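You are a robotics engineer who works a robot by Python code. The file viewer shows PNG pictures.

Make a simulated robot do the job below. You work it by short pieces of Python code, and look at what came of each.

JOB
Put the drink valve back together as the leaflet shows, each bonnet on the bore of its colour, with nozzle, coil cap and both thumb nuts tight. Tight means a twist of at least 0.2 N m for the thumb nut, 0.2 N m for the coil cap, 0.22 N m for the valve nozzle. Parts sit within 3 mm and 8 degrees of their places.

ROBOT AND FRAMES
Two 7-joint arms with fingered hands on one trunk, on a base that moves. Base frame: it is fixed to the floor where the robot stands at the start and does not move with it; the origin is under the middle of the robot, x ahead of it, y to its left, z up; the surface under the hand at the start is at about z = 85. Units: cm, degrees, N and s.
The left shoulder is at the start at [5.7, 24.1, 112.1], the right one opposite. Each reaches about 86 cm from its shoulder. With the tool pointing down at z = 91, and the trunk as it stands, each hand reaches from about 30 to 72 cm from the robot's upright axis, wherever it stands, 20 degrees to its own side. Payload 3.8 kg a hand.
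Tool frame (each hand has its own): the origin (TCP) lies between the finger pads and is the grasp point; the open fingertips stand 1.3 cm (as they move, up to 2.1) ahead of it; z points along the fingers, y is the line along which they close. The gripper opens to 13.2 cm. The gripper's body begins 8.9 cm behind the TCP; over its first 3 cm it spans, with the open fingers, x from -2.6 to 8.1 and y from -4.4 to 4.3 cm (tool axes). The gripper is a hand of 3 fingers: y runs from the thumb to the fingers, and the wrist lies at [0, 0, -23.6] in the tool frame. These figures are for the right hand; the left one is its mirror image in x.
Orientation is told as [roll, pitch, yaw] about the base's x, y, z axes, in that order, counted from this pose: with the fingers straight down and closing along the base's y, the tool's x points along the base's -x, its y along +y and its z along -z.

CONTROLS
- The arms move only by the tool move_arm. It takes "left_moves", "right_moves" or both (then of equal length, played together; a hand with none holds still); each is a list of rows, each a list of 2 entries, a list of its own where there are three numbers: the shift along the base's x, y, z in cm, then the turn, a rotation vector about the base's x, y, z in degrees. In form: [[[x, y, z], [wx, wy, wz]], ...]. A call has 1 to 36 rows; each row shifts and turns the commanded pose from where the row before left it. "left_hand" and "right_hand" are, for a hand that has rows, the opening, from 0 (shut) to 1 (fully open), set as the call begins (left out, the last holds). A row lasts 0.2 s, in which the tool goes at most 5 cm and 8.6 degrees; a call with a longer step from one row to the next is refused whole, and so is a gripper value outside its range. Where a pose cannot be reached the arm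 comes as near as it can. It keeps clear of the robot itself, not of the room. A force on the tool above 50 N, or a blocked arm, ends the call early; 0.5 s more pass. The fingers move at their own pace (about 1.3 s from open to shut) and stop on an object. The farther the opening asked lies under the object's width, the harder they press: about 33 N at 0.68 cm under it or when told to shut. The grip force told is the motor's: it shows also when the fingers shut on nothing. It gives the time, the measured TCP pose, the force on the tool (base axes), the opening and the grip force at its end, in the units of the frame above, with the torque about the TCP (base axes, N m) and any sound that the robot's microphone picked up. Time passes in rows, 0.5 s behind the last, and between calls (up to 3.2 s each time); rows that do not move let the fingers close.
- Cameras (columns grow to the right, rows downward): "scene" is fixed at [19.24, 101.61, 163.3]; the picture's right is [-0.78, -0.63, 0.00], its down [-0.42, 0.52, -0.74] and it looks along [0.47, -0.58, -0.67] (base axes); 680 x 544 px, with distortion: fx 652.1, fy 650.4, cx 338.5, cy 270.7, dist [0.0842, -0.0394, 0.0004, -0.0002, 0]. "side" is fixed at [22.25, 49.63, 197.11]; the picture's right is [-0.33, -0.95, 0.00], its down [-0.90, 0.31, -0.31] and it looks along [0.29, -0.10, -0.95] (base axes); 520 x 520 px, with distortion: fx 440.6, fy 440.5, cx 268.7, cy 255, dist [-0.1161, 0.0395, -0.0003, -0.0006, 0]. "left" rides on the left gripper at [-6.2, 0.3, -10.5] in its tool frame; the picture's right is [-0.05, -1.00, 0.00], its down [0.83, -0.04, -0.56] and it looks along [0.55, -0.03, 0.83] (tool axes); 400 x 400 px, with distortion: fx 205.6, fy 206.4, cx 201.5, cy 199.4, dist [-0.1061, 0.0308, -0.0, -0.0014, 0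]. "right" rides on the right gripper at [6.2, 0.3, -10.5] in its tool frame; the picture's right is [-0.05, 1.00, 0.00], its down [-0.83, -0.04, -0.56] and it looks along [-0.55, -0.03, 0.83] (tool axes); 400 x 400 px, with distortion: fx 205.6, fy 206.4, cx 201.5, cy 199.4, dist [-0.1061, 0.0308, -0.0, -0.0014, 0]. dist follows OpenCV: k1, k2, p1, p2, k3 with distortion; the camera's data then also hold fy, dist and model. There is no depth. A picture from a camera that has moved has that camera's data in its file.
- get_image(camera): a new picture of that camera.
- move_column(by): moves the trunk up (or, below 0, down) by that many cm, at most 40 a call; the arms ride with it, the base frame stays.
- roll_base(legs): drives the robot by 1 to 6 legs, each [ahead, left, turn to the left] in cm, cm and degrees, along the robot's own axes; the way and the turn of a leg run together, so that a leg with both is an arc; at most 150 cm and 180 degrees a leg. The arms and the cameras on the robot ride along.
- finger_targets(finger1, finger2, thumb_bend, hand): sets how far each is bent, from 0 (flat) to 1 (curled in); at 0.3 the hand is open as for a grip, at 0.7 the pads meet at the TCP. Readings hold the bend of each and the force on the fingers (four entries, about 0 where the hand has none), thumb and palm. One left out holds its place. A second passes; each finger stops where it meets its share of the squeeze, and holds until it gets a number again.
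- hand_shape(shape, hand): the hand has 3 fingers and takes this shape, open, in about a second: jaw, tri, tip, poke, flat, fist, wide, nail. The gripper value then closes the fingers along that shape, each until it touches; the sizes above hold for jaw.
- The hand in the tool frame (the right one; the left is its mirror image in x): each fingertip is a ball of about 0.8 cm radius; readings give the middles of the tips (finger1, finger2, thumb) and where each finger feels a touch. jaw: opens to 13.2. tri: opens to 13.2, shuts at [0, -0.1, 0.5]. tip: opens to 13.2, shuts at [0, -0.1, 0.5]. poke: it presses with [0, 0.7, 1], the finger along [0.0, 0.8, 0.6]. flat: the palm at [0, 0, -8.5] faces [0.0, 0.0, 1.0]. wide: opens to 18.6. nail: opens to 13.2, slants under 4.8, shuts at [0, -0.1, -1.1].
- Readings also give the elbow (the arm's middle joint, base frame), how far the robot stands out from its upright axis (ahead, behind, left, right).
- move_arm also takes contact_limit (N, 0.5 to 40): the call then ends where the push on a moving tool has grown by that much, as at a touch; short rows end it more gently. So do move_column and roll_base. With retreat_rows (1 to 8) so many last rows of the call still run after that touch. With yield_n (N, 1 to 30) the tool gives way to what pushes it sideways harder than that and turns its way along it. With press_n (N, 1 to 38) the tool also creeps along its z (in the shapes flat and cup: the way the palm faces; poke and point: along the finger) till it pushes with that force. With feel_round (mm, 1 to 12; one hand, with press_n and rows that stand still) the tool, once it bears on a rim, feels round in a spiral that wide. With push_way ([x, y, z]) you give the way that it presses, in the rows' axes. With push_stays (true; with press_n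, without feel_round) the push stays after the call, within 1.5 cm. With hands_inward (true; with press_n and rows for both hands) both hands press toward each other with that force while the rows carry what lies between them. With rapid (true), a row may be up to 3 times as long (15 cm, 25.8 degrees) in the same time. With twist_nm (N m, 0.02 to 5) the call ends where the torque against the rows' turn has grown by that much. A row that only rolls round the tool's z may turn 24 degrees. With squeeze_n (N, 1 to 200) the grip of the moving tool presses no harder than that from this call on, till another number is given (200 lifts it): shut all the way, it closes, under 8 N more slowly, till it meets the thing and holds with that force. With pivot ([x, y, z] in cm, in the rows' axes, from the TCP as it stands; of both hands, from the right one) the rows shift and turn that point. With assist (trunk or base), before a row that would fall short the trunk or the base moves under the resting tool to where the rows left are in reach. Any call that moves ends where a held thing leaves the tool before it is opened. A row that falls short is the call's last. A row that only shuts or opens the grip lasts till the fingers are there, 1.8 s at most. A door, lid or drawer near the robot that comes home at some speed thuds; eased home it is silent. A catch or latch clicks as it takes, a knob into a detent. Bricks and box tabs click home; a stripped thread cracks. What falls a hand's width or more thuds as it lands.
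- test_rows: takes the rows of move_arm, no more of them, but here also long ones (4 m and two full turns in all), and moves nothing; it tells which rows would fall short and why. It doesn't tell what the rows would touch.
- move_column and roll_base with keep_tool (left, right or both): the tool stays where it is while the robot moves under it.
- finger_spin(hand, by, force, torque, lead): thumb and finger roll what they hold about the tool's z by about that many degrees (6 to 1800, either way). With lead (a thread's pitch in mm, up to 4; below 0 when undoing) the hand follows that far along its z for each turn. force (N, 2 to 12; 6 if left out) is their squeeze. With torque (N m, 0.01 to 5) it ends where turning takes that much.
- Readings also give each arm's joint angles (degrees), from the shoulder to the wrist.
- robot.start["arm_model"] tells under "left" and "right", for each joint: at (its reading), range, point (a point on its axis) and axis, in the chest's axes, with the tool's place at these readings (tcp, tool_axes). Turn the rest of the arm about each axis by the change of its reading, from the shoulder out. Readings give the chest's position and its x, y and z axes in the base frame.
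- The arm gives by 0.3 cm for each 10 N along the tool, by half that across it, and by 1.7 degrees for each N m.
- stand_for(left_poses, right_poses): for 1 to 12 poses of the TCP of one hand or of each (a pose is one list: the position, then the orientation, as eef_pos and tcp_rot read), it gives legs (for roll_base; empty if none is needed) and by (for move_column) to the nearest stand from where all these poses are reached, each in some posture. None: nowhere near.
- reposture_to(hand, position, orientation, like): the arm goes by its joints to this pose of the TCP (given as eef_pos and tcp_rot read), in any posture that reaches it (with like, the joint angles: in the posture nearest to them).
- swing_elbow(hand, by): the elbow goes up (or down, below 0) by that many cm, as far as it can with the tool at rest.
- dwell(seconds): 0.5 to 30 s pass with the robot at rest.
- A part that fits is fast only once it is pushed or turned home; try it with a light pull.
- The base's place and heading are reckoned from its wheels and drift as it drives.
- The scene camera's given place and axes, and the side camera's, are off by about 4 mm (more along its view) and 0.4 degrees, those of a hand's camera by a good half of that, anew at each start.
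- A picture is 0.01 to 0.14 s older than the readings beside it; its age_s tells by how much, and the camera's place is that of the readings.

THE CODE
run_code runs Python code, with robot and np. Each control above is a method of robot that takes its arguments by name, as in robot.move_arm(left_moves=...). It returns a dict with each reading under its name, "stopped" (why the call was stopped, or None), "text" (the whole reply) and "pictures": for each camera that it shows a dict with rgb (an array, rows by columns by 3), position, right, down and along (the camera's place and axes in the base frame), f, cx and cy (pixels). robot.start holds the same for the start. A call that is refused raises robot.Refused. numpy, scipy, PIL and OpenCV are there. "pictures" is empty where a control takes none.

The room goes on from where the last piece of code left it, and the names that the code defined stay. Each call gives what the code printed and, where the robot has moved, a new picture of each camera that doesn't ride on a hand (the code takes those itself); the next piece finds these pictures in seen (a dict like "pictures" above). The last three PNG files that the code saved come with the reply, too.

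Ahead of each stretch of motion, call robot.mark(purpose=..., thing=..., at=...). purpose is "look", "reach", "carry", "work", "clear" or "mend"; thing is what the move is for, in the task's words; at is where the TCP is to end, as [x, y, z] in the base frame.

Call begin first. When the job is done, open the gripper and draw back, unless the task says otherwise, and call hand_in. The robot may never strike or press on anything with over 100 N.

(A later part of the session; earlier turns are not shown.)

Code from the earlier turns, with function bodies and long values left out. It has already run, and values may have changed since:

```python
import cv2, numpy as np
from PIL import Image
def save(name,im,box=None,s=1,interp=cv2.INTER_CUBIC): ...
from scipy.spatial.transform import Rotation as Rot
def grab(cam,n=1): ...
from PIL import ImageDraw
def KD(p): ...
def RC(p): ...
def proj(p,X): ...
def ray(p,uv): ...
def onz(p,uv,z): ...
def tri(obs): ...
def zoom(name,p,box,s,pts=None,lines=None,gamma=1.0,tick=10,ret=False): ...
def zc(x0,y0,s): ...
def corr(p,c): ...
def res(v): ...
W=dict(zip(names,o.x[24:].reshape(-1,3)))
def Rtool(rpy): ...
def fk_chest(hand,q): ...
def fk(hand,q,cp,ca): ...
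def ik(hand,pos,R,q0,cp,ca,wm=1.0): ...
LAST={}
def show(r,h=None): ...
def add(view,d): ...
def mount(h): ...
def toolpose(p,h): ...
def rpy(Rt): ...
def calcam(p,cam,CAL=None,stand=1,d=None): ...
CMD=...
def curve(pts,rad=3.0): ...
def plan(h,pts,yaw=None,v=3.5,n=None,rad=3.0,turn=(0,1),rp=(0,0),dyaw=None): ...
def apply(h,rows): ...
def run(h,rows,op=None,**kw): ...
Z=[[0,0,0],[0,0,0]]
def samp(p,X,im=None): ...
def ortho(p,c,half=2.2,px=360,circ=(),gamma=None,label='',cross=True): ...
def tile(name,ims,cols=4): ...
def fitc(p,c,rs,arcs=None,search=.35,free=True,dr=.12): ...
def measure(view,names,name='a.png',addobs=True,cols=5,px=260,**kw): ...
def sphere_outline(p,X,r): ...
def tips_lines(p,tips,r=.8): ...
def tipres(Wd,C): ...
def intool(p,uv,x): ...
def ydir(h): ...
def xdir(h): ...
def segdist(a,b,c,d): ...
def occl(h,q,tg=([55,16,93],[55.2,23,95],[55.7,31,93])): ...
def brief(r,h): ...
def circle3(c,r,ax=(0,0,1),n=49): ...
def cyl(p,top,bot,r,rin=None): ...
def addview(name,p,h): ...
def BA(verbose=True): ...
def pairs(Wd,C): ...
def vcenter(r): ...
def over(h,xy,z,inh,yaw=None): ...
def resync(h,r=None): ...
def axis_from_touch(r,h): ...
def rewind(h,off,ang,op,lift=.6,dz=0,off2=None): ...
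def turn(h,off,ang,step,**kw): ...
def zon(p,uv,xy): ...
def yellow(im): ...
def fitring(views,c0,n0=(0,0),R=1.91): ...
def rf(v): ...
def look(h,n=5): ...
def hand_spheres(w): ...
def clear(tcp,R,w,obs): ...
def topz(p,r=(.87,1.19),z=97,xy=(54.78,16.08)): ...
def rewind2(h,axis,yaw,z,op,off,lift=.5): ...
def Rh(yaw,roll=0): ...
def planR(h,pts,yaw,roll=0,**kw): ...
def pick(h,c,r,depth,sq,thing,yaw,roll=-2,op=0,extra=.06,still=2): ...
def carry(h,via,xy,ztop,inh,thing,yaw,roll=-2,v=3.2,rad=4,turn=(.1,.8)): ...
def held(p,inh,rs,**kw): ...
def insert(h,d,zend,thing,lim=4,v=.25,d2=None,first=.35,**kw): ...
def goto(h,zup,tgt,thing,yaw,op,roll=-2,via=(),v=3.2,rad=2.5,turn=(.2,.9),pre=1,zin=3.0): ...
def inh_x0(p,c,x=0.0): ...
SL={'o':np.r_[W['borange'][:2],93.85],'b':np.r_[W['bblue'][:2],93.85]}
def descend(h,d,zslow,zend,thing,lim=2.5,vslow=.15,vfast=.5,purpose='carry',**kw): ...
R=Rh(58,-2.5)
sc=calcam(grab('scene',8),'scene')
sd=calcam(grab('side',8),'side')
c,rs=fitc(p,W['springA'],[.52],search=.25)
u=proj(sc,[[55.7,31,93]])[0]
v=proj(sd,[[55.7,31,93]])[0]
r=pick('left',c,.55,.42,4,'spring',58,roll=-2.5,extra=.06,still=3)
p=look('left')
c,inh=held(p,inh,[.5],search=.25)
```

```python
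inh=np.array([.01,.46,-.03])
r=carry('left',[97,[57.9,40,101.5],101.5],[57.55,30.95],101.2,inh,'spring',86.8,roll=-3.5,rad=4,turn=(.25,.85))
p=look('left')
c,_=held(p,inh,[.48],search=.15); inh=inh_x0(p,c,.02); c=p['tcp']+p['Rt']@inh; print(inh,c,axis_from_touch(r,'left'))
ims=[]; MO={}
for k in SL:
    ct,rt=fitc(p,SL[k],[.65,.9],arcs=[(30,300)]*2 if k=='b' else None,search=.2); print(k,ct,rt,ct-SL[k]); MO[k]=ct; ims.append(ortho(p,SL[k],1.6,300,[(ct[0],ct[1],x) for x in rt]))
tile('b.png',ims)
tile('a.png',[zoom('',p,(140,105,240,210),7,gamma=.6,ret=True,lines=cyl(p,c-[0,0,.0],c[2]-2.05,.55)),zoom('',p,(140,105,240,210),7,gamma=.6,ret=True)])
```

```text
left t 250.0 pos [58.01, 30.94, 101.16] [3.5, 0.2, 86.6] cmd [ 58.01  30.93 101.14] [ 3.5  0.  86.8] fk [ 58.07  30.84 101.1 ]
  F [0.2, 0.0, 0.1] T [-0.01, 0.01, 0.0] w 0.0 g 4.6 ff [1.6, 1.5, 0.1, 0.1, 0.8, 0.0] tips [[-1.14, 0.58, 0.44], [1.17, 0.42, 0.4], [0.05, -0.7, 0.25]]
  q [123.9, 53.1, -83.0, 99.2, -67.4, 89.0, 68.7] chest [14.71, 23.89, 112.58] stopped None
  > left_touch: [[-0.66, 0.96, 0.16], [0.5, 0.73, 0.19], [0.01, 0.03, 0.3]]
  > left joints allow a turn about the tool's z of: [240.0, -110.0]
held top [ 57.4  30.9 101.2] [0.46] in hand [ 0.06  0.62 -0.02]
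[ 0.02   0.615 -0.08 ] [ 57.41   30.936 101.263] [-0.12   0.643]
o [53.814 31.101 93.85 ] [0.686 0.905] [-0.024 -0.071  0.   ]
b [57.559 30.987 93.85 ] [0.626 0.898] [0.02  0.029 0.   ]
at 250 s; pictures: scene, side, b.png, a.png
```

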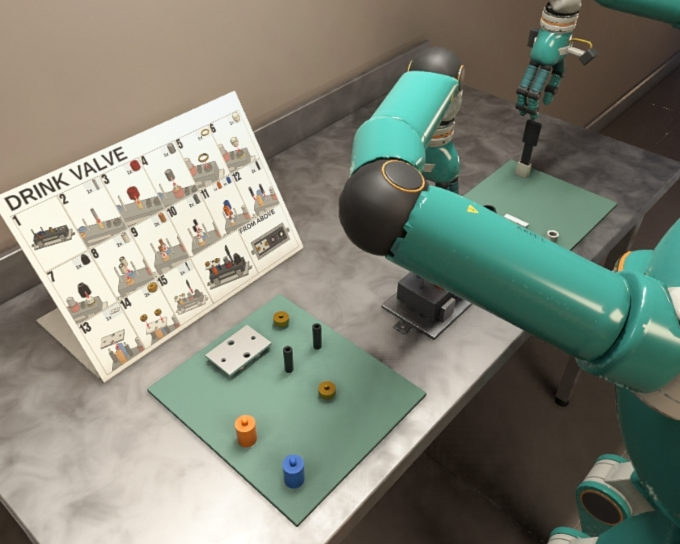

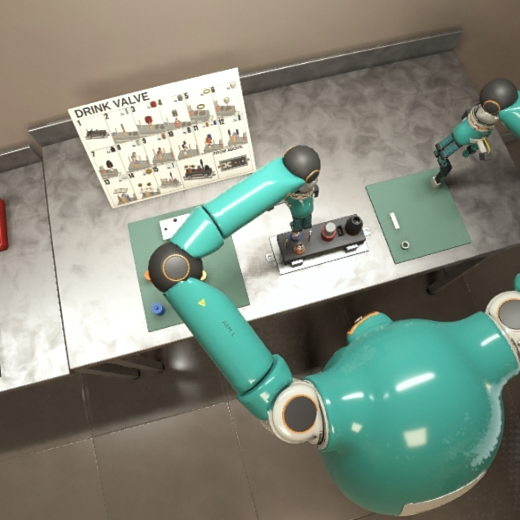

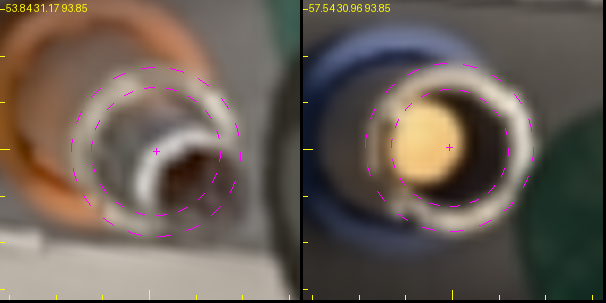

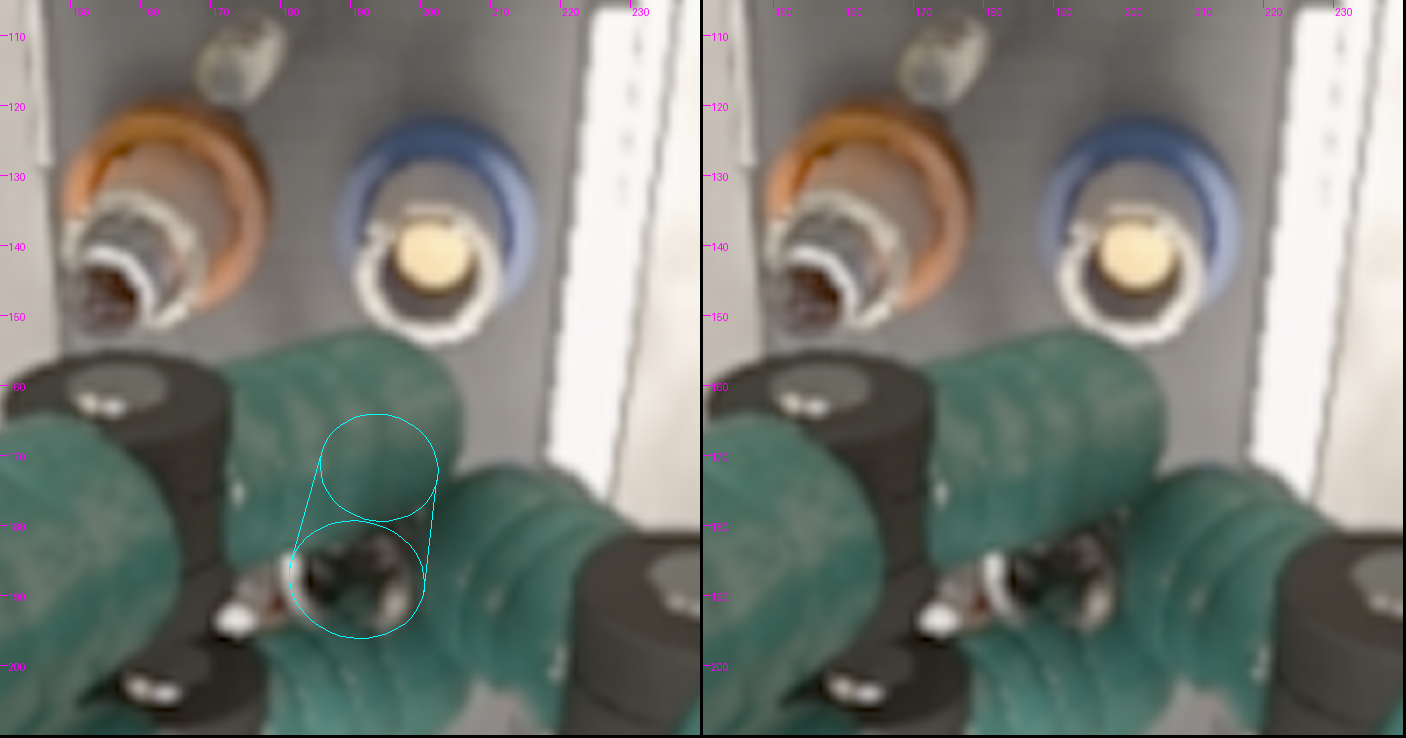

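```python
a=p['tcp']+p['Rt']@[0,.6,.3]; print(a); d=(MO['b']-a)[:2]; print(d)
p_before=p
r=descend('left',d,96.2,95.3,'spring',lim=2)
p=look('left'); c,i2=held(p,inh,[.47],search=.15); print(p['tcp'])
tile('a.png',[zoom('',p_before,(160,135,240,215),9,gamma=.6,ret=True),zoom('',p,(160,135,240,215),9,gamma=.6,ret=True)])
```

```text
[ 57.404  30.956 100.883]
[0.155 0.031]
left t 254.4 pos [58.16, 30.94, 95.37] [3.4, 0.3, 86.6] cmd [58.17 30.95 95.3 ] [ 3.5  0.  86.5] fk [58.23 30.95 95.39]
  F [0.0, 0.5, 1.4] T [-0.02, 0.05, -0.02] w 0.0 g 4.0 ff [2.3, 2.0, 0.0, 0.0, 1.2, 0.0] tips [[-1.19, 0.48, 0.35], [1.22, 0.19, 0.44], [0.05, -0.7, 0.25]]
  q [118.6, 52.2, -85.3, 101.6, -72.8, 83.7, 69.9] chest [14.69, 23.89, 112.59] stopped stopped in row 17 (left hand): the force on the tool changed by as much as was asked; the commanded pose now lies on the row's line, as far along as the tool got
  > left_touch: [[-0.65, 0.71, 0.44], [0.49, 0.58, 0.08], [0.08, 0.13, 0.28]]
  > left joints allow a turn about the tool's z of: [240.0, -130.0]
  > stopped in row 17 (left hand): the force on the tool changed by as much as was asked; the commanded pose now lies on the row's line, as far along as the tool got
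held top [57.46 30.79 95.52] [0.46] in hand [ 0.2   0.69 -0.07]
[58.157 30.947 95.405]
at 254 s; pictures: scene, side, a.png
```

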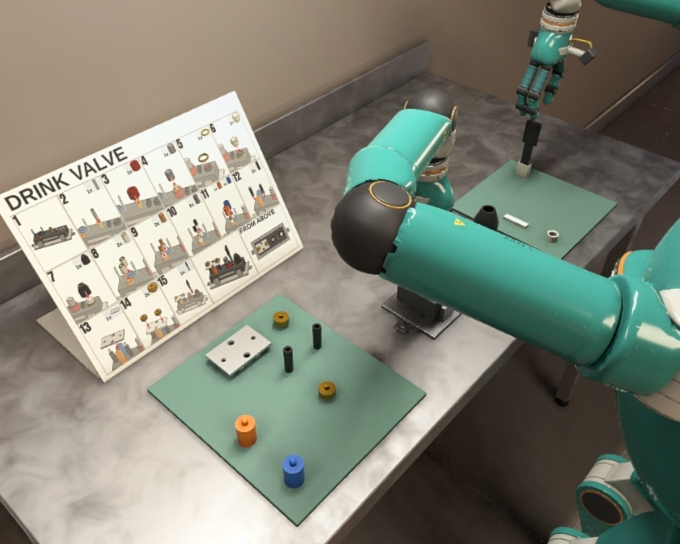

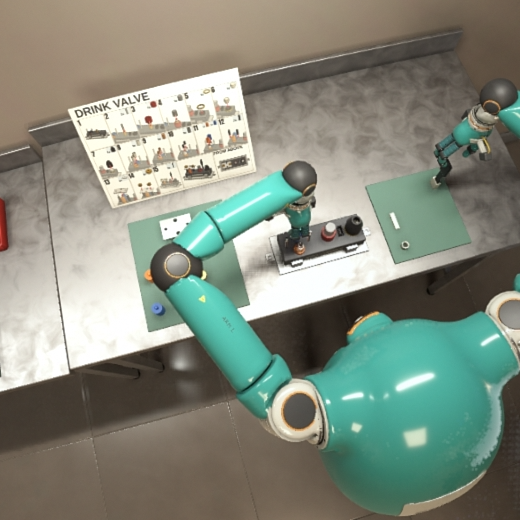

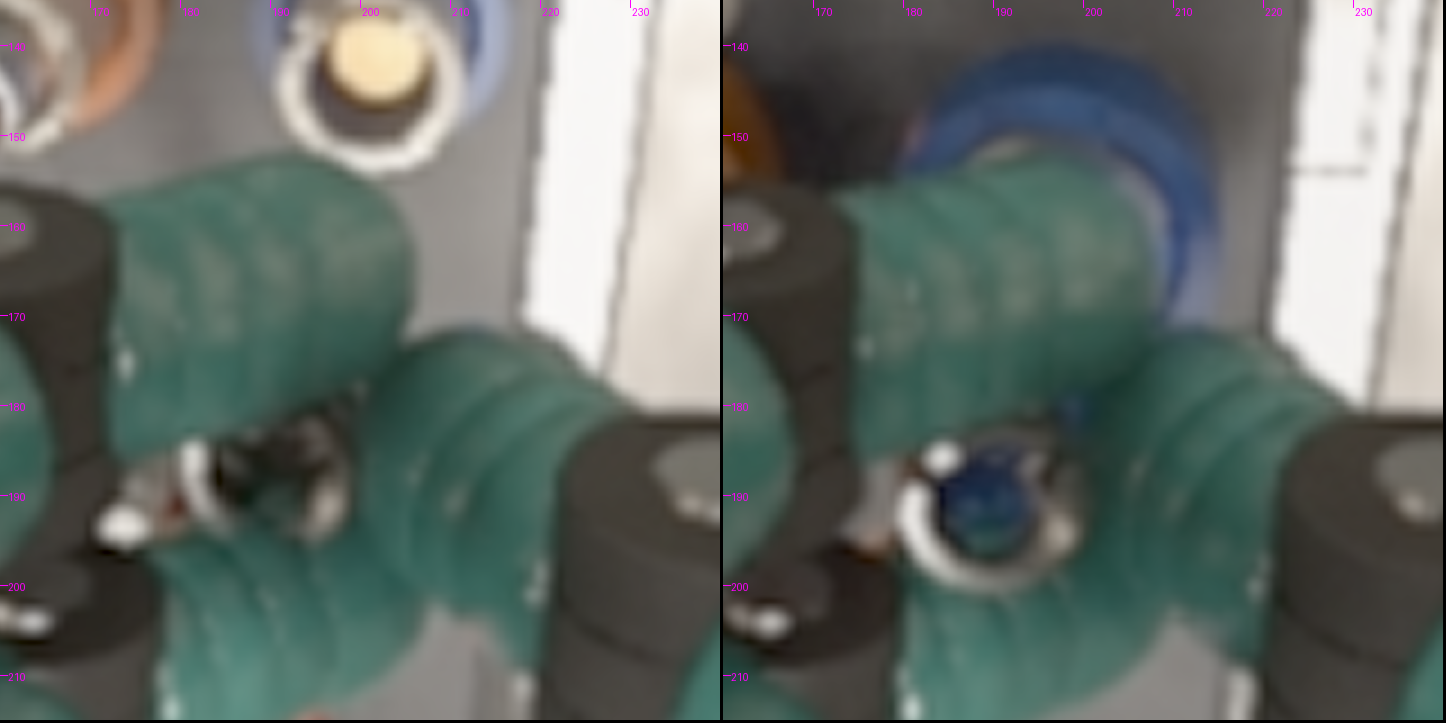

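```python
p=look('left',15); sd=calcam(grab('side',10),'side'); pr=calcam(grab('right',3),'right')
L=[proj(p,circle3([57.56,30.97,93.85],x)) for x in(.64,.91)]+[proj(p,circle3([57.54,30.96,92.06],x)) for x in(.96,1.37)]
v=proj(sd,[[57.5,31,94.5]])[0]
tile('a.png',[zoom('',p,(170,150,225,210),14,gamma=.6,ret=True,lines=L),zoom('',p,(170,150,225,210),14,gamma=.5,ret=True)])
tile('b.png',[zoom('',sd,(v[0]-20,v[1]-20,v[0]+20,v[1]+20),14,gamma=.6,ret=True,pts=[v]),zoom('',pr,(0,0,400,400),1.5,ret=True,tick=50)])
for z in [96.3,96.1,95.9,95.7,95.5,95.2]: 
    X=onz(p,[189.6,191.6],z); print(z,X,p['Rt'].T@(X-p['tcp']),np.linalg.norm(X-p['position']))
g=robot.get_image(camera='left'); print([k for k in g.keys()][:50])
```

```text
96.3 [57.56  31.204 96.3  ] [-0.219  0.663 -0.858] 10.89457996685095
96.1 [57.534 31.08  96.1  ] [-0.095  0.669 -0.657] 11.131096398914313
95.9 [57.509 30.957 95.9  ] [ 0.03   0.676 -0.456] 11.367612830977661
95.7 [57.483 30.833 95.7  ] [ 0.154  0.682 -0.255] 11.604129263041024
95.5 [57.458 30.709 95.5  ] [ 0.279  0.688 -0.054] 11.840645695104389
95.2 [57.42  30.524 95.2  ] [0.465 0.697 0.248] 12.195420343199427
['stopped', 'text', 'taken', 'pictures']
at 254 s; pictures: a.png, b.png
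```

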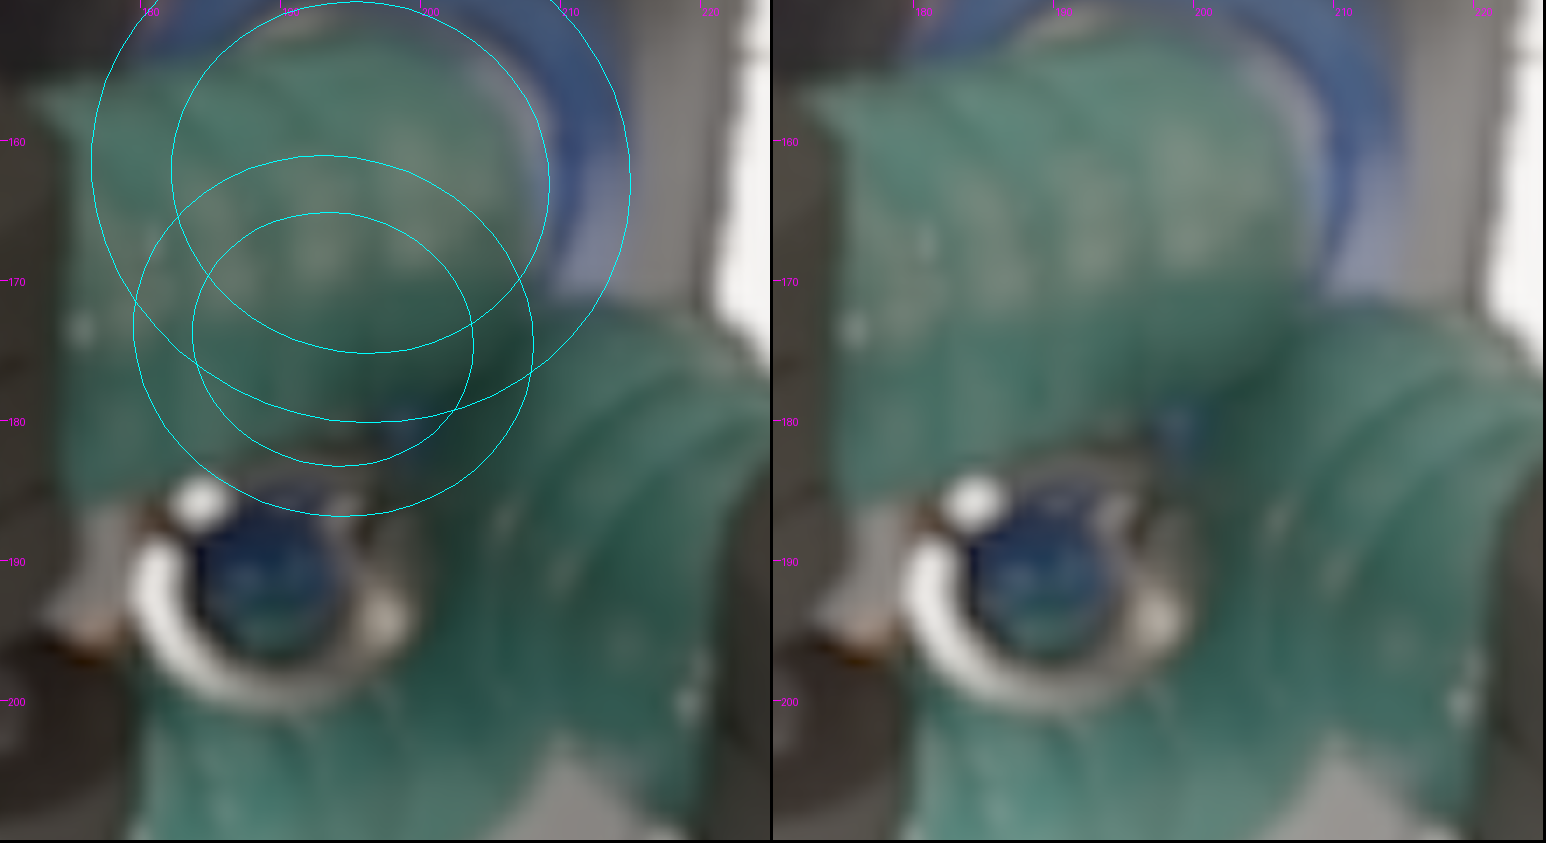

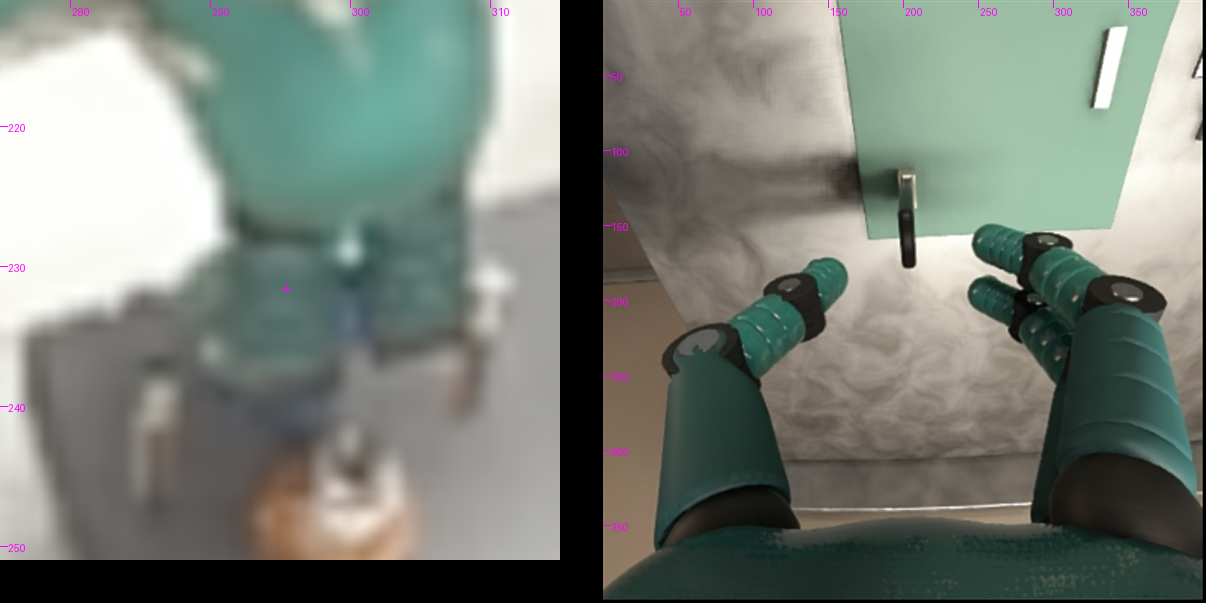

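```python
R=Rh(86.8,-1); foot=np.array([.04,.72,1.55])
t=np.array([57.56,30.98,0])-R@foot; t[2]=CMD['left'][0][2]+.2
print(CMD['left'][0],t)
robot.mark(purpose='mend',thing='spring',at=[t[0],t[1],94.98])
p0=CMD['left'][0].copy(); rv=np.degrees(Rot.from_matrix(R@CMD['left'][1].T).as_rotvec())
rows=[[[0,0,.2],[0,0,0]],[(np.r_[(t-p0)[:2],0]/2).tolist(),(rv/2).tolist()],[(np.r_[(t-p0)[:2],0]/2).tolist(),(rv/2).tolist()]]
r=run('left',rows)
p_before=look('left')
n=8; r=run('left',[[[0,0,-(CMD['left'][0][2]-94.98)/n],[0,0,0]]]*n,contact_limit=1.5)
p=look('left'); print(p['tcp'])
tile('a.png',[zoom('',p_before,(160,135,240,215),9,gamma=.6,ret=True),zoom('',p,(160,135,240,215),9,gamma=.6,ret=True)])
```

```text
[58.157 30.947 95.405] [58.308 30.978 95.605]
left t 255.2 pos [58.32, 31.04, 95.5] [1.1, 0.0, 87.1] cmd [58.31 30.98 95.6 ] [ 1.   0.  86.8] fk [58.28 30.93 95.6 ]
  F [1.1, -0.1, -0.4] T [-0.02, 0.0, 0.01] w 0.0 g 4.4 ff [1.9, 2.0, 0.0, 0.0, 1.7, 0.0] tips [[-1.19, 0.48, 0.35], [1.22, 0.19, 0.44], [-0.01, -0.47, 0.32]]
  q [119.2, 52.8, -85.4, 103.6, -74.6, 82.8, 71.9] chest [14.69, 23.9, 112.59] stopped None
  > left_touch: [[-0.58, 0.83, 0.11], [0.55, 0.56, 0.08], [0.08, 0.06, 0.34]]
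  > left joints allow a turn about the tool's z of: [240.0, -100.0]
left t 256.9 pos [58.23, 30.99, 95.19] [1.2, 0.0, 87.1] cmd [58.2  30.98 94.98] [ 1.1 -0.  87. ] fk [58.36 30.93 95.32]
  F [0.8, -0.3, 0.9] T [0.01, 0.0, -0.02] w 0.0 g 4.1 ff [2.0, 0.1, 0.0, 0.0, 1.5, 0.0] tips [[-1.22, 0.34, 0.41], [1.22, 0.19, 0.44], [-0.01, -0.47, 0.32]]
  q [118.9, 52.7, -85.5, 103.5, -74.9, 82.6, 71.9] chest [14.69, 23.89, 112.59] stopped stopped in row 6 (left hand): the force on the tool changed by as much as was asked; the commanded pose now lies on the row's line, as far along as the tool got
  > left_touch: [[-0.61, 0.72, 0.11], -, [0.06, 0.04, 0.22]]
  > left joints allow a turn about the tool's z of: [240.0, -100.0]
  > stopped in row 6 (left hand): the force on the tool changed by as much as was asked; the commanded pose now lies on the row's line, as far along as the tool got
[58.266 30.983 95.286]
at 257 s; pictures: scene, side, a.png
```

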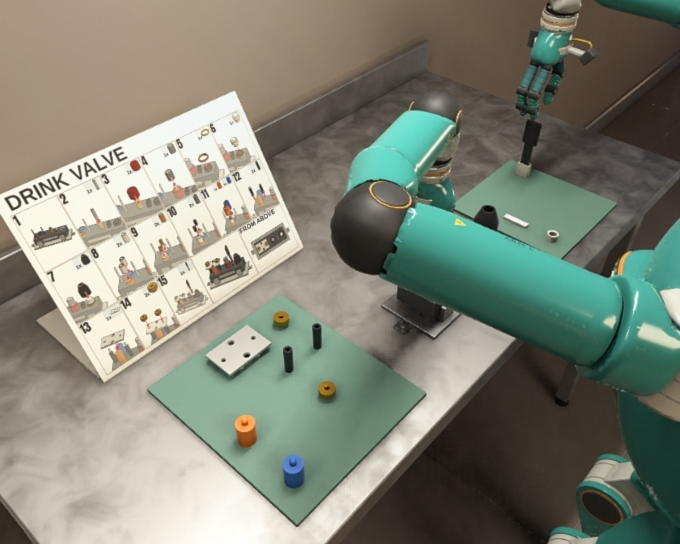

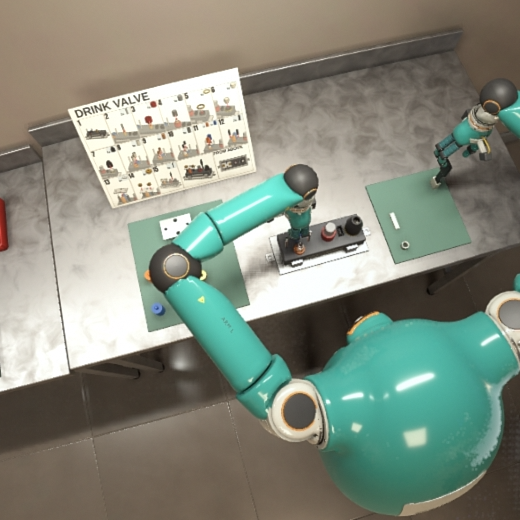

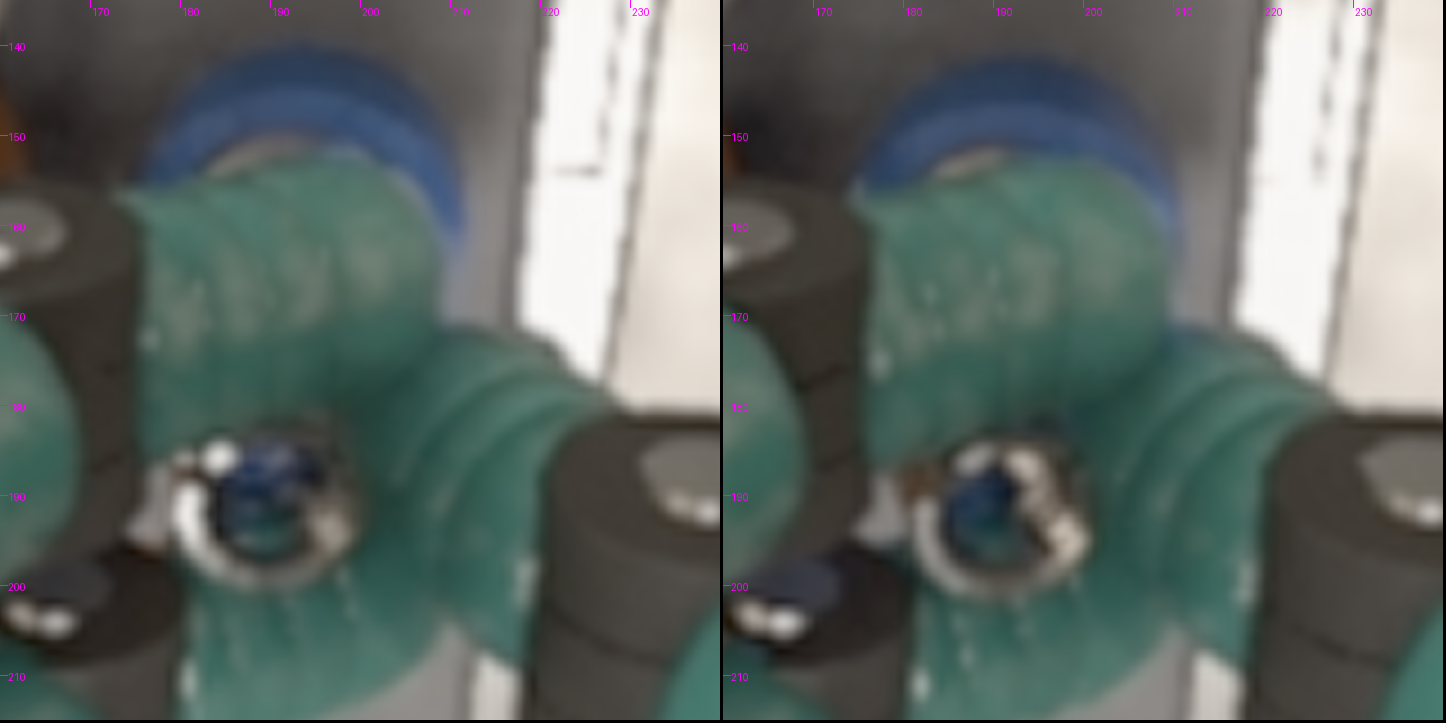

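```python
def collar(p,k='bblue',arc=(110,260)):
    c,rr=fitc(p,W[k],[.96,1.37],arcs=[(150,210),arc],search=.3,free=False); return c
cc0=collar(p); print('collar',cc0, 'tcp rel',p['tcp']-cc0)
p_before=p
robot.mark(purpose='mend',thing='spring',at=(CMD['left'][0]+[.45,0,-.3]).tolist())
rows=[[[.09,0,.015],[0,0,0]]]*2+[[[.09,0,-.01],[0,0,0]]]*3+[Z]+[[[0,0,-.06],[0,0,0]]]*5
r=run('left',rows,contact_limit=2)
p=look('left'); cc0=collar(p); print('collar',cc0, 'tcp rel',p['tcp']-cc0)
tile('a.png',[zoom('',p_before,(160,135,240,215),9,gamma=.6,ret=True),zoom('',p,(160,135,240,215),9,gamma=.6,ret=True,lines=[proj(p,circle3(cc0,1.37))])])
```

```text
collar [57.513 30.926 92.054] tcp rel [0.753 0.057 3.232]
left t 259.3 pos [58.81, 31.0, 95.04] [1.1, 0.0, 87.1] cmd [58.72 30.98 94.99] [ 1.3 -0.  87.1] fk [58.81 30.93 95.04]
  F [0.1, 0.4, 2.1] T [0.0, 0.01, -0.02] w 0.0 g 4.1 ff [3.0, 3.1, 0.0, 0.0, 1.4, 0.0] tips [[-1.22, 0.34, 0.41], [1.22, 0.19, 0.44], [-0.01, -0.47, 0.32]]
  q [118.6, 52.3, -85.7, 102.5, -75.2, 82.5, 71.2] chest [14.68, 23.89, 112.59] stopped None
  > left_touch: [[-0.64, 0.74, 0.44], [0.52, 0.53, 0.27], [0.12, -0.02, 0.17]]
  > left joints allow a turn about the tool's z of: [240.0, -100.0]
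collar [57.53  30.96  92.054] tcp rel [1.204 0.025 2.966]
at 259 s; pictures: scene, side, a.png
```

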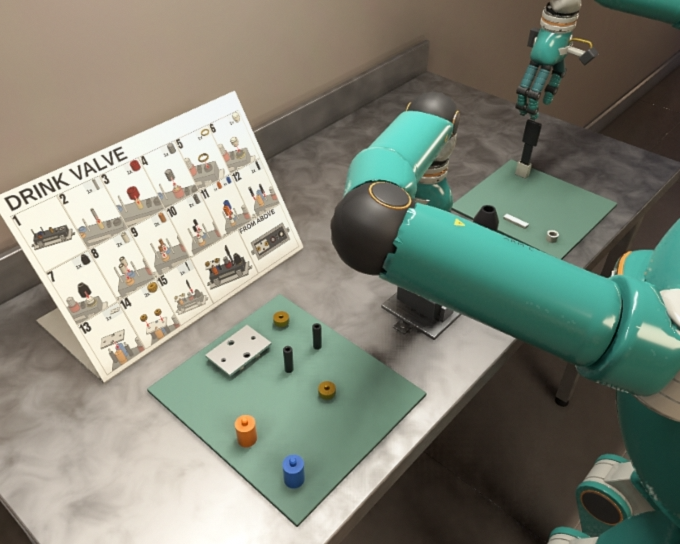

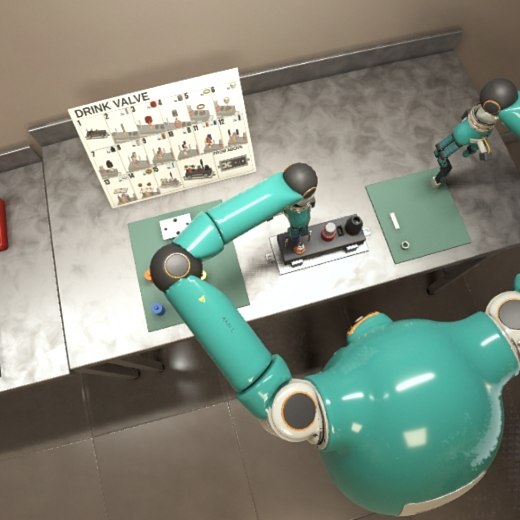

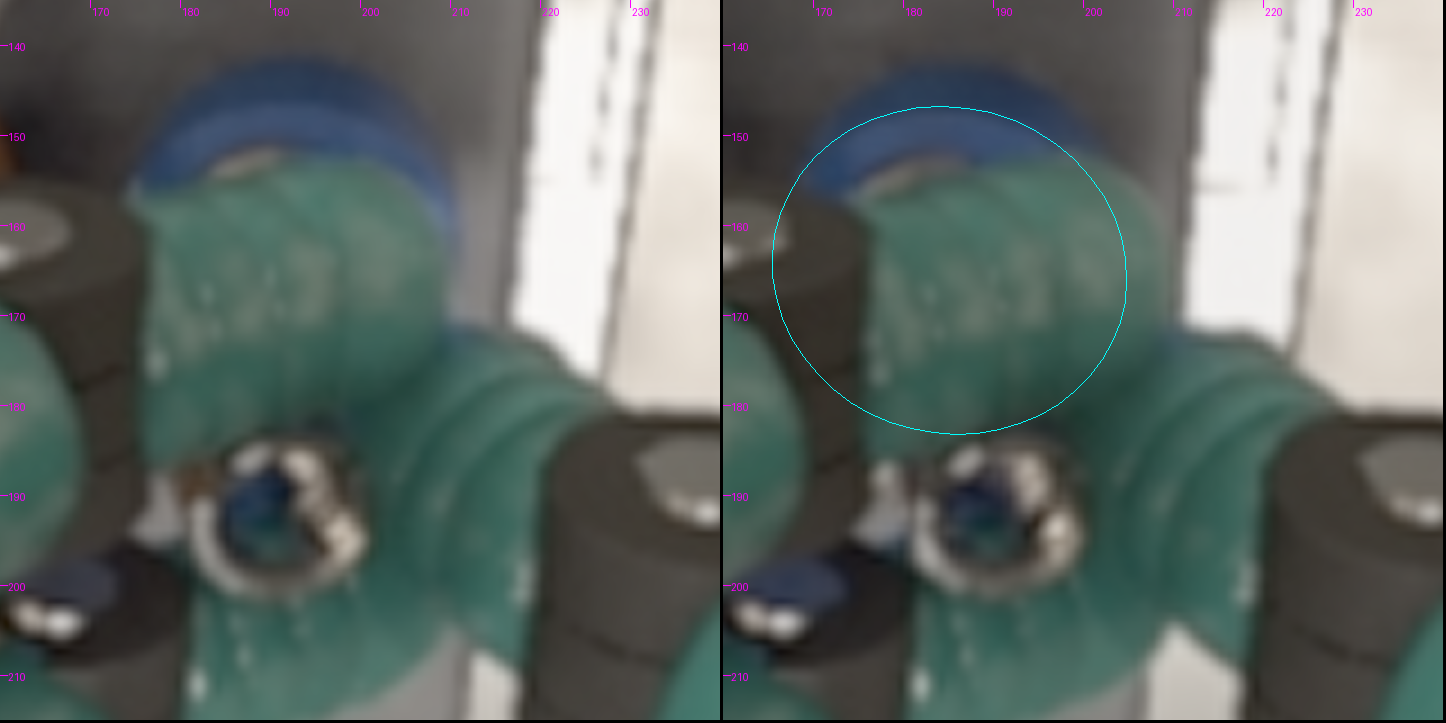

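```python
OB={'studL':(55.858,34.10,.3,97.45),'studR':(55.535,28.10,.3,97.45),'slO':(53.82,31.12,.91,93.85),'spO':(53.82,31.12,.56,94.9),'slB':(57.56,30.98,.91,93.85)}
def spheres_now(ty=(.34,.19,-.6)):
    S=hand_spheres(0).copy()
    S[:27,1]+=(ty[1]-.72)*np.clip((S[:27,2]+9)/9.5,0,1); S[27:54,1]+=(ty[0]-.72)*np.clip((S[27:54,2]+9)/9.5,0,1); S[54:,1]+=(ty[2]+.8)*np.clip((S[54:,2]+9)/9.5,0,1); return S
def clearS(tcp,R,S,obs):
    X=np.array(tcp)+S[:,:3]@R.T; out={}
    for n,(x,y,r,zt) in obs.items():
        dr=np.hypot(X[:,0]-x,X[:,1]-y)-r; dz=X[:,2]-zt
        d=np.where((dr>0)&(dz>0),np.hypot(dr,dz),np.maximum(dr,dz))-S[:,3]; out[n]=round(float(d.min()),2)
    return out
piv=np.array([0,.66,.1]); P0=CMD['left'][0]+CMD['left'][1]@piv; print('pivot',P0)
print('now',clearS(CMD['left'][0],CMD['left'][1],spheres_now(),OB))
for roll,px,pz in [(11,58.0,94.9),(11,58.0,94.75),(18,57.72,94.7),(22,57.65,94.7),(25,57.6,94.65)]:
    R=Rh(87,roll); t=np.array([px,P0[1],pz])-R@piv; print(roll,t.round(2),clearS(t,R,spheres_now(),OB))
print(robot.test_rows(left_moves=planR('left',[t],87,22))['text'])
```

```text
pivot [58.073 31.018 94.934]
now {'studL': 0.63, 'studR': 0.72, 'slO': 2.42, 'spO': 2.1, 'slB': 0.13}
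11 [58.63 30.98 95.12] {'studL': 0.58, 'studR': 0.64, 'slO': 1.99, 'spO': 1.64, 'slB': 0.17}
11 [58.63 30.98 94.97] {'studL': 0.58, 'studR': 0.64, 'slO': 1.89, 'spO': 1.54, 'slB': 0.06}
18 [58.32 30.99 95.  ] {'studL': 0.63, 'studR': 0.67, 'slO': 1.47, 'spO': 1.04, 'slB': -0.03}
22 [58.22 30.99 95.04] {'studL': 0.64, 'studR': 0.68, 'slO': 1.31, 'spO': 0.83, 'slB': -0.02}
25 [58.16 30.99 95.02] {'studL': 0.65, 'studR': 0.68, 'slO': 1.16, 'spO': 0.63, 'slB': -0.05}
every row is in reach
left fingertips at the last pose, as now bent (base frame): [[58.0, 32.2, 94.4], [58.1, 29.8, 94.5], [58.8, 30.9, 94.9]]
at 259 s; pictures: scene, side
```

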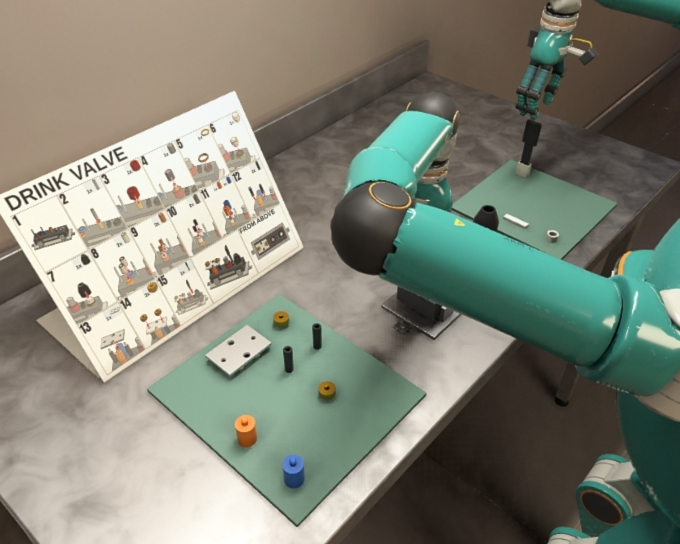

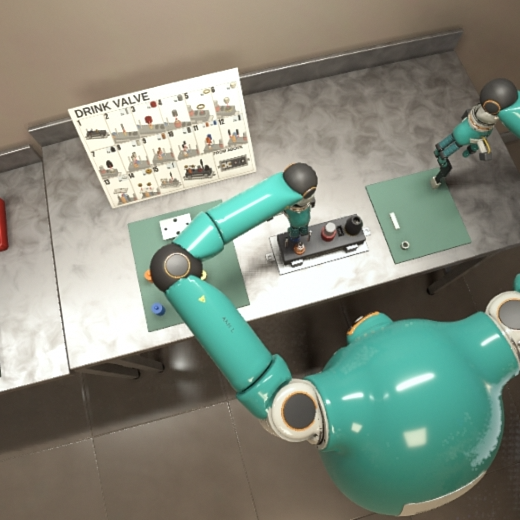

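```python
pr=calcam(grab('right',1),'right')
Ct=pr['Rt'].T@(pr['position']-pr['tcp']); Ax={k:pr['Rt'].T@np.array(pr[k]) for k in('right','down','along')}
def virt(t,R):
    q=dict(pr); q['position']=np.array(t)+R@Ct
    for k in Ax: q[k]=R@Ax[k]
    return q
SLH=spheres_now(); XL=CMD['left'][0]+SLH[:,:3]@CMD['left'][1].T
Sr=hand_spheres(5.0)
for pitch,yaw,cam in [(58,12,(59.5,15.5,96.6)),(58,20,(59.5,15.5,96.6)),(62,16,(59.8,16,96.3)),(55,22,(59.8,16,96.8))]:
    R=Rot.from_euler('z',yaw,degrees=True).as_matrix()@Rot.from_euler('x',pitch,degrees=True).as_matrix()@Rtool([0,0,0])
    t=np.array(cam)-R@Ct; q=virt(t,R); X=t+Sr[:,:3]@R.T
    dl=(np.linalg.norm(X[:,None]-XL[None],axis=2)-Sr[:,3][:,None]-SLH[:,3][None]).min()
    print(pitch,yaw,'tcp',t.round(1),'uv',proj(q,[[57.5,31,94]]).round(0),'minz',(X[:,2]-Sr[:,3]).min().round(1),'minx',(X[:,0]-Sr[:,3]).min().round(1),'to left',dl.round(1),'wrist',(t-23.6*R[:,2]).round(1),rpy(R).round(1))
print(LAST.get('right_elbow'), [k for k in LAST if 'elbow' in k], [LAST[k] for k in LAST if 'elbow' in k])
```

```text
58 12 tcp [63.7 25.4 90.8] uv [[296.  86.]] minz 86.8 minx 61.3 to left 3.0 wrist [ 67.8   5.8 103.4] [58.  0. 12.]
58 20 tcp [62.2 25.9 90.8] uv [[290. 120.]] minz 86.8 minx 59.6 to left 1.6 wrist [ 69.1   7.1 103.4] [58.  0. 20.]
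62 16 tcp [63.2 26.5 91.2] uv [[280.  97.]] minz 87.0 minx 60.7 to left 1.9 wrist [ 68.9   6.5 102.3] [62.  0. 16.]
55 22 tcp [62.3 26.2 90.6] uv [[297. 123.]] minz 86.6 minx 59.6 to left 1.5 wrist [ 69.5   8.3 104.1] [55.  0. 22.]
[35.84, -26.95, 118.54] ['left_elbow', 'right_elbow'] [[48.35, 58.52, 122.09], [35.84, -26.95, 118.54]]
at 259 s; pictures: none, as the robot has not moved
```

```python
R=Rot.from_euler('z',14,degrees=True).as_matrix()@Rot.from_euler('x',58,degrees=True).as_matrix()@Rtool([0,0,0])
t=np.array([60.3,15.5,96.6])-R@Ct; print(t)
e=rpy(R)
rows=plan('right',[[64.5,0,103],[64.8,17,95],t],yaw=e[2],rp=(e[0],e[1]),v=3.6,rad=5,turn=(.15,.8))
tt=robot.test_rows(right_moves=rows)['text']; print(len(rows),tt)
if 'every row is in reach' in tt:
    robot.mark(purpose='look',thing='spring',at=t.tolist())
    r=run('right',rows); brief(r,'left')
    pr=look('right',10); p=look('left')
    u=proj(pr,[[57.56,30.98,94]])[0]; print(u)
    tile('a.png',[zoom('',pr,(0,0,400,400),2,ret=True,tick=50,gamma=.7),zoom('',pr,(u[0]-45,u[1]-45,u[0]+45,u[1]+45),9,gamma=.6,ret=True)])
    tile('b.png',[zoom('',p,(160,135,240,215),9,gamma=.6,ret=True)])
```

```text
[64.113 25.534 90.847]
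14 every row is in reach
right fingertips at the last pose, as now bent (base frame): [[62.4, 27.4, 93.3], [64.8, 27.9, 93.2], [64.5, 24.1, 87.7]]
right t 262.6 pos [63.92, 25.68, 90.7] [57.4, -0.1, 14.0] cmd [64.11 25.53 90.85] [58.  0. 14.] fk [64.07 25.69 90.81]
  F [-0.3, -0.8, 0.7] T [0.0, -0.01, -0.01] w 5.0 g 0.1 ff [0.0, 0.0, 0.0, 0.0, 0.0, 0.0] tips [[1.23, 3.28, 0.51], [-1.21, 3.29, 0.51], [0.0, -3.4, 0.36]]
  q [76.2, 42.6, -46.1, 80.5, 116.3, -68.3, -65.4] chest [14.69, 23.89, 112.58] stopped None
  > left_touch: [[-0.6, 0.74, 0.27], [0.59, 0.59, 0.28], -]
  > right joints allow a turn about the tool's z of: [260.0, -110.0]
left t 262.6 pos [58.81, 31.0, 95.01] [1.2, 0.0, 87.1] cmd [58.73 30.98 95.02] [ 1.2 -0.1 87.1] fk [58.82 30.93 95.02]
  F [-0.4, 0.1, 1.5] T [0.04, -0.04, -0.03] w 0.0 g 3.5 ff [2.6, 2.9, 0.1, 0.0, 0.0, 0.1] tips [[-1.22, 0.34, 0.41], [1.22, 0.19, 0.44], [-0.01, -0.47, 0.32]]
  q [118.6, 52.3, -85.7, 102.5, -75.2, 82.5, 71.2] chest [14.69, 23.89, 112.58] stopped None
  > left_touch: [[-0.6, 0.74, 0.27], [0.59, 0.59, 0.28], -]
  > right joints allow a turn about the tool's z of: [260.0, -110.0]
[298.088  84.949]
at 263 s; pictures: scene, side, a.png, b.png
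```

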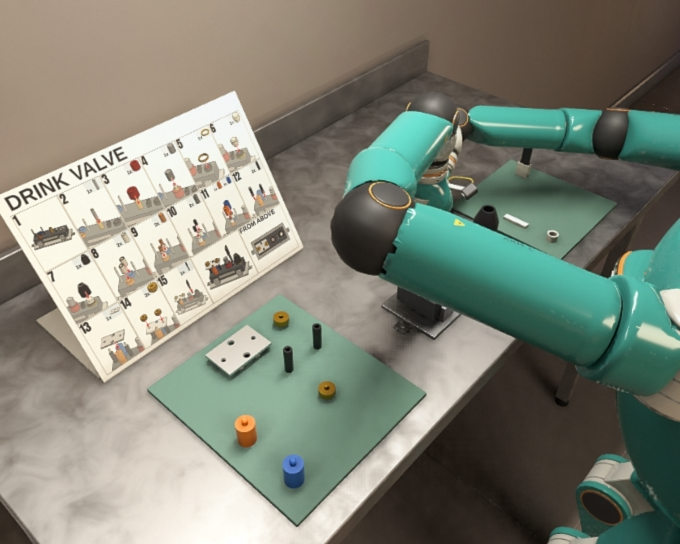

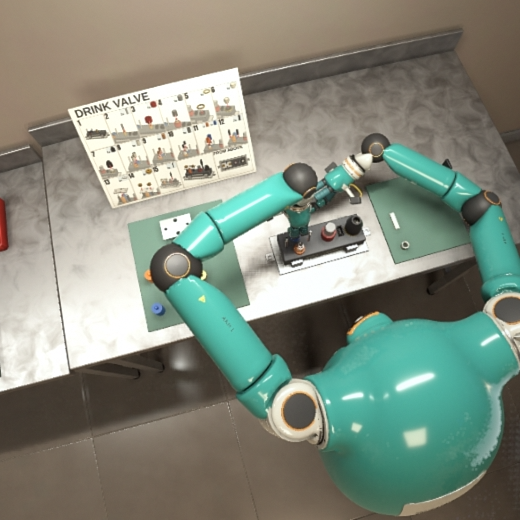

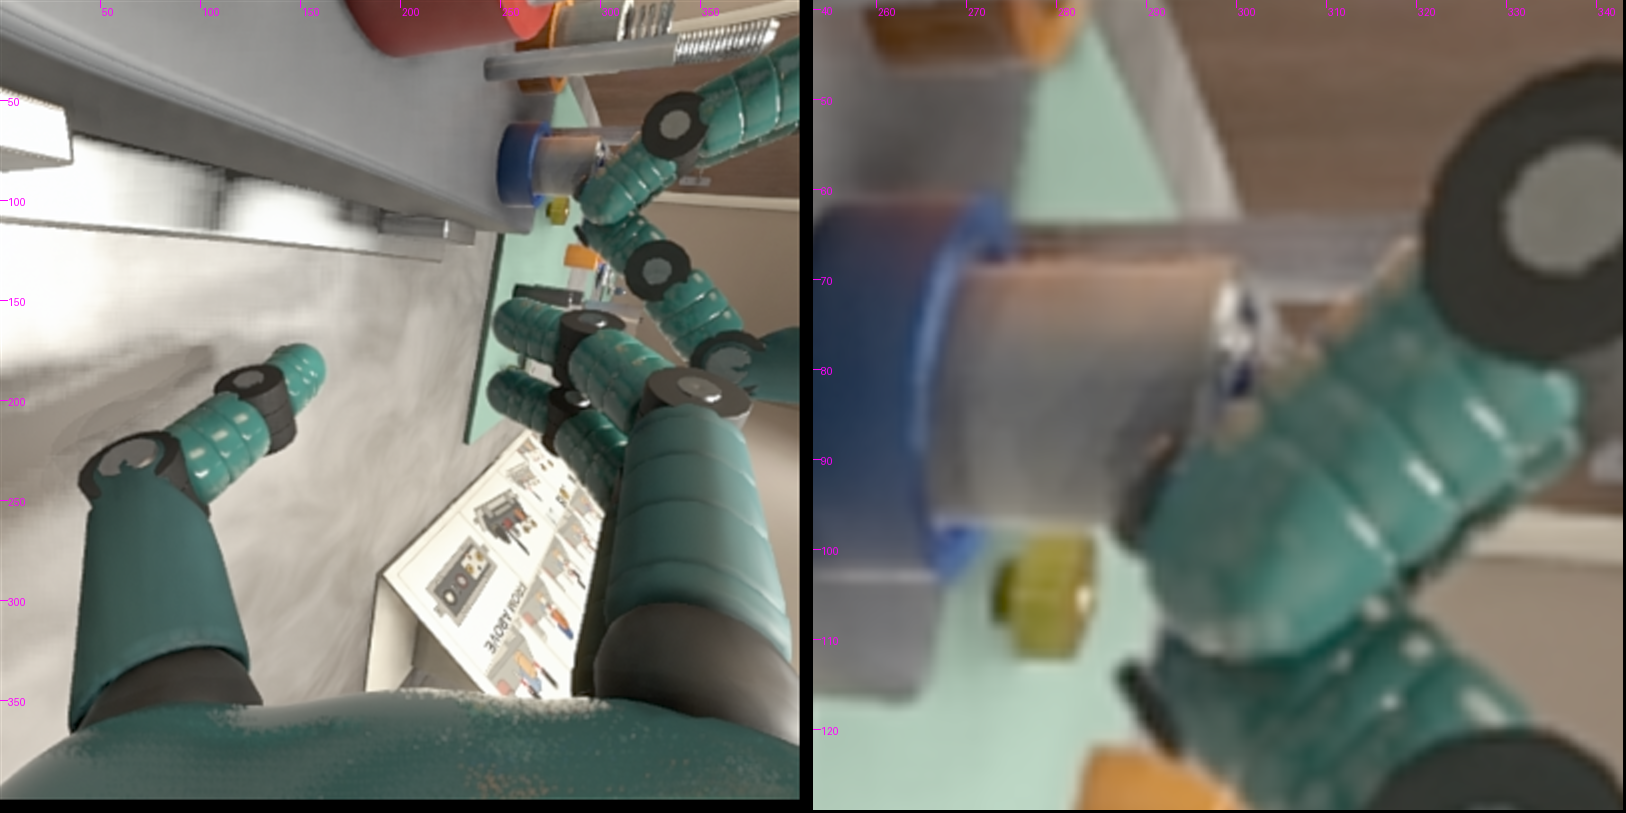

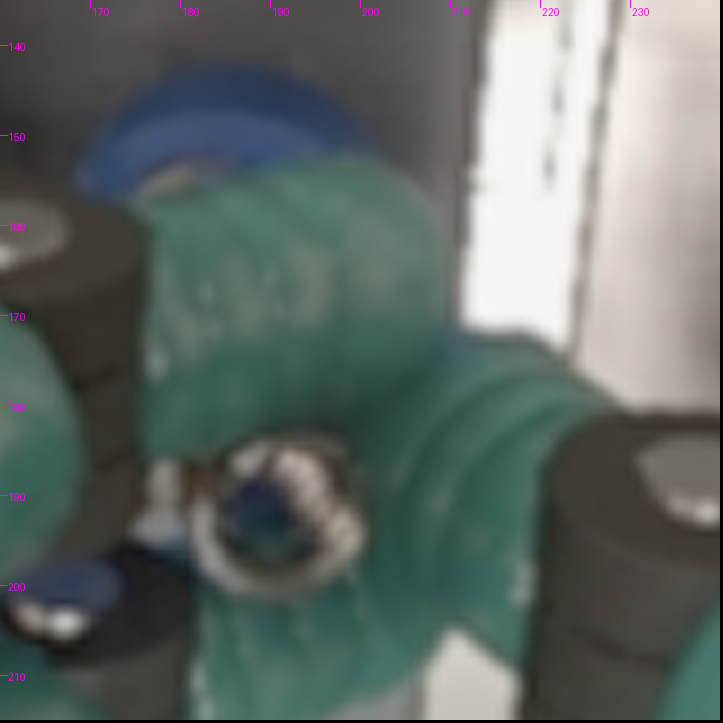

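```python
def sideview(q,c,half=2.0,px=800,gamma=.6,lines=(),):
    c=np.array(c,float); d=c-q['position']; d[2]=0; d/=np.linalg.norm(d); e=np.array([d[1],-d[0],0])
    g=np.linspace(-half,half,px); X=c+g[None,:,None]*e+(-g)[:,None,None]*np.array([0,0,1.])
    uv=proj(q,X.reshape(-1,3)).reshape(px,px,2).astype(np.float32)
    im=np.clip(cv2.remap(q['f32'],uv[...,0],uv[...,1],cv2.INTER_CUBIC)/255,0,1)**gamma
    I=Image.fromarray((im*255).astype(np.uint8)); D=ImageDraw.Draw(I); k=(px-1)/(2*half)
    def f(P):
        P=np.atleast_2d(P); v=P-q['position']; s=np.dot(c-q['position'],d)/(v@d); Y=q['position']+v*s[:,None]-c
        return [((y@e+half)*k,(half-y[2])*k) for y in Y]
    for l in lines: D.line(f(l),fill=(0,255,255))
    for t in np.arange(-np.floor(half*2)/2,half,.5):
        D.line([((t+half)*k,px-8),((t+half)*k,px)],fill=(255,255,0)); D.text(((t+half)*k+2,px-20),'%.1f'%t,fill=(255,255,0))
        D.line([(0,(half-t)*k),(8,(half-t)*k)],fill=(255,255,0)); D.text((10,(half-t)*k-5),'%.2f'%(c[2]+t),fill=(255,255,0))
    return np.array(I)
pr=look('right',15)
M=np.array([57.56,30.98,93.85])
tile('a.png',[sideview(pr,M,2.2,900,lines=[circle3(M,.91),circle3(M,.64),circle3(W['bblue'],1.37)]),sideview(pr,M,2.2,900)])
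```

```text
at 263 s; pictures: a.png
```

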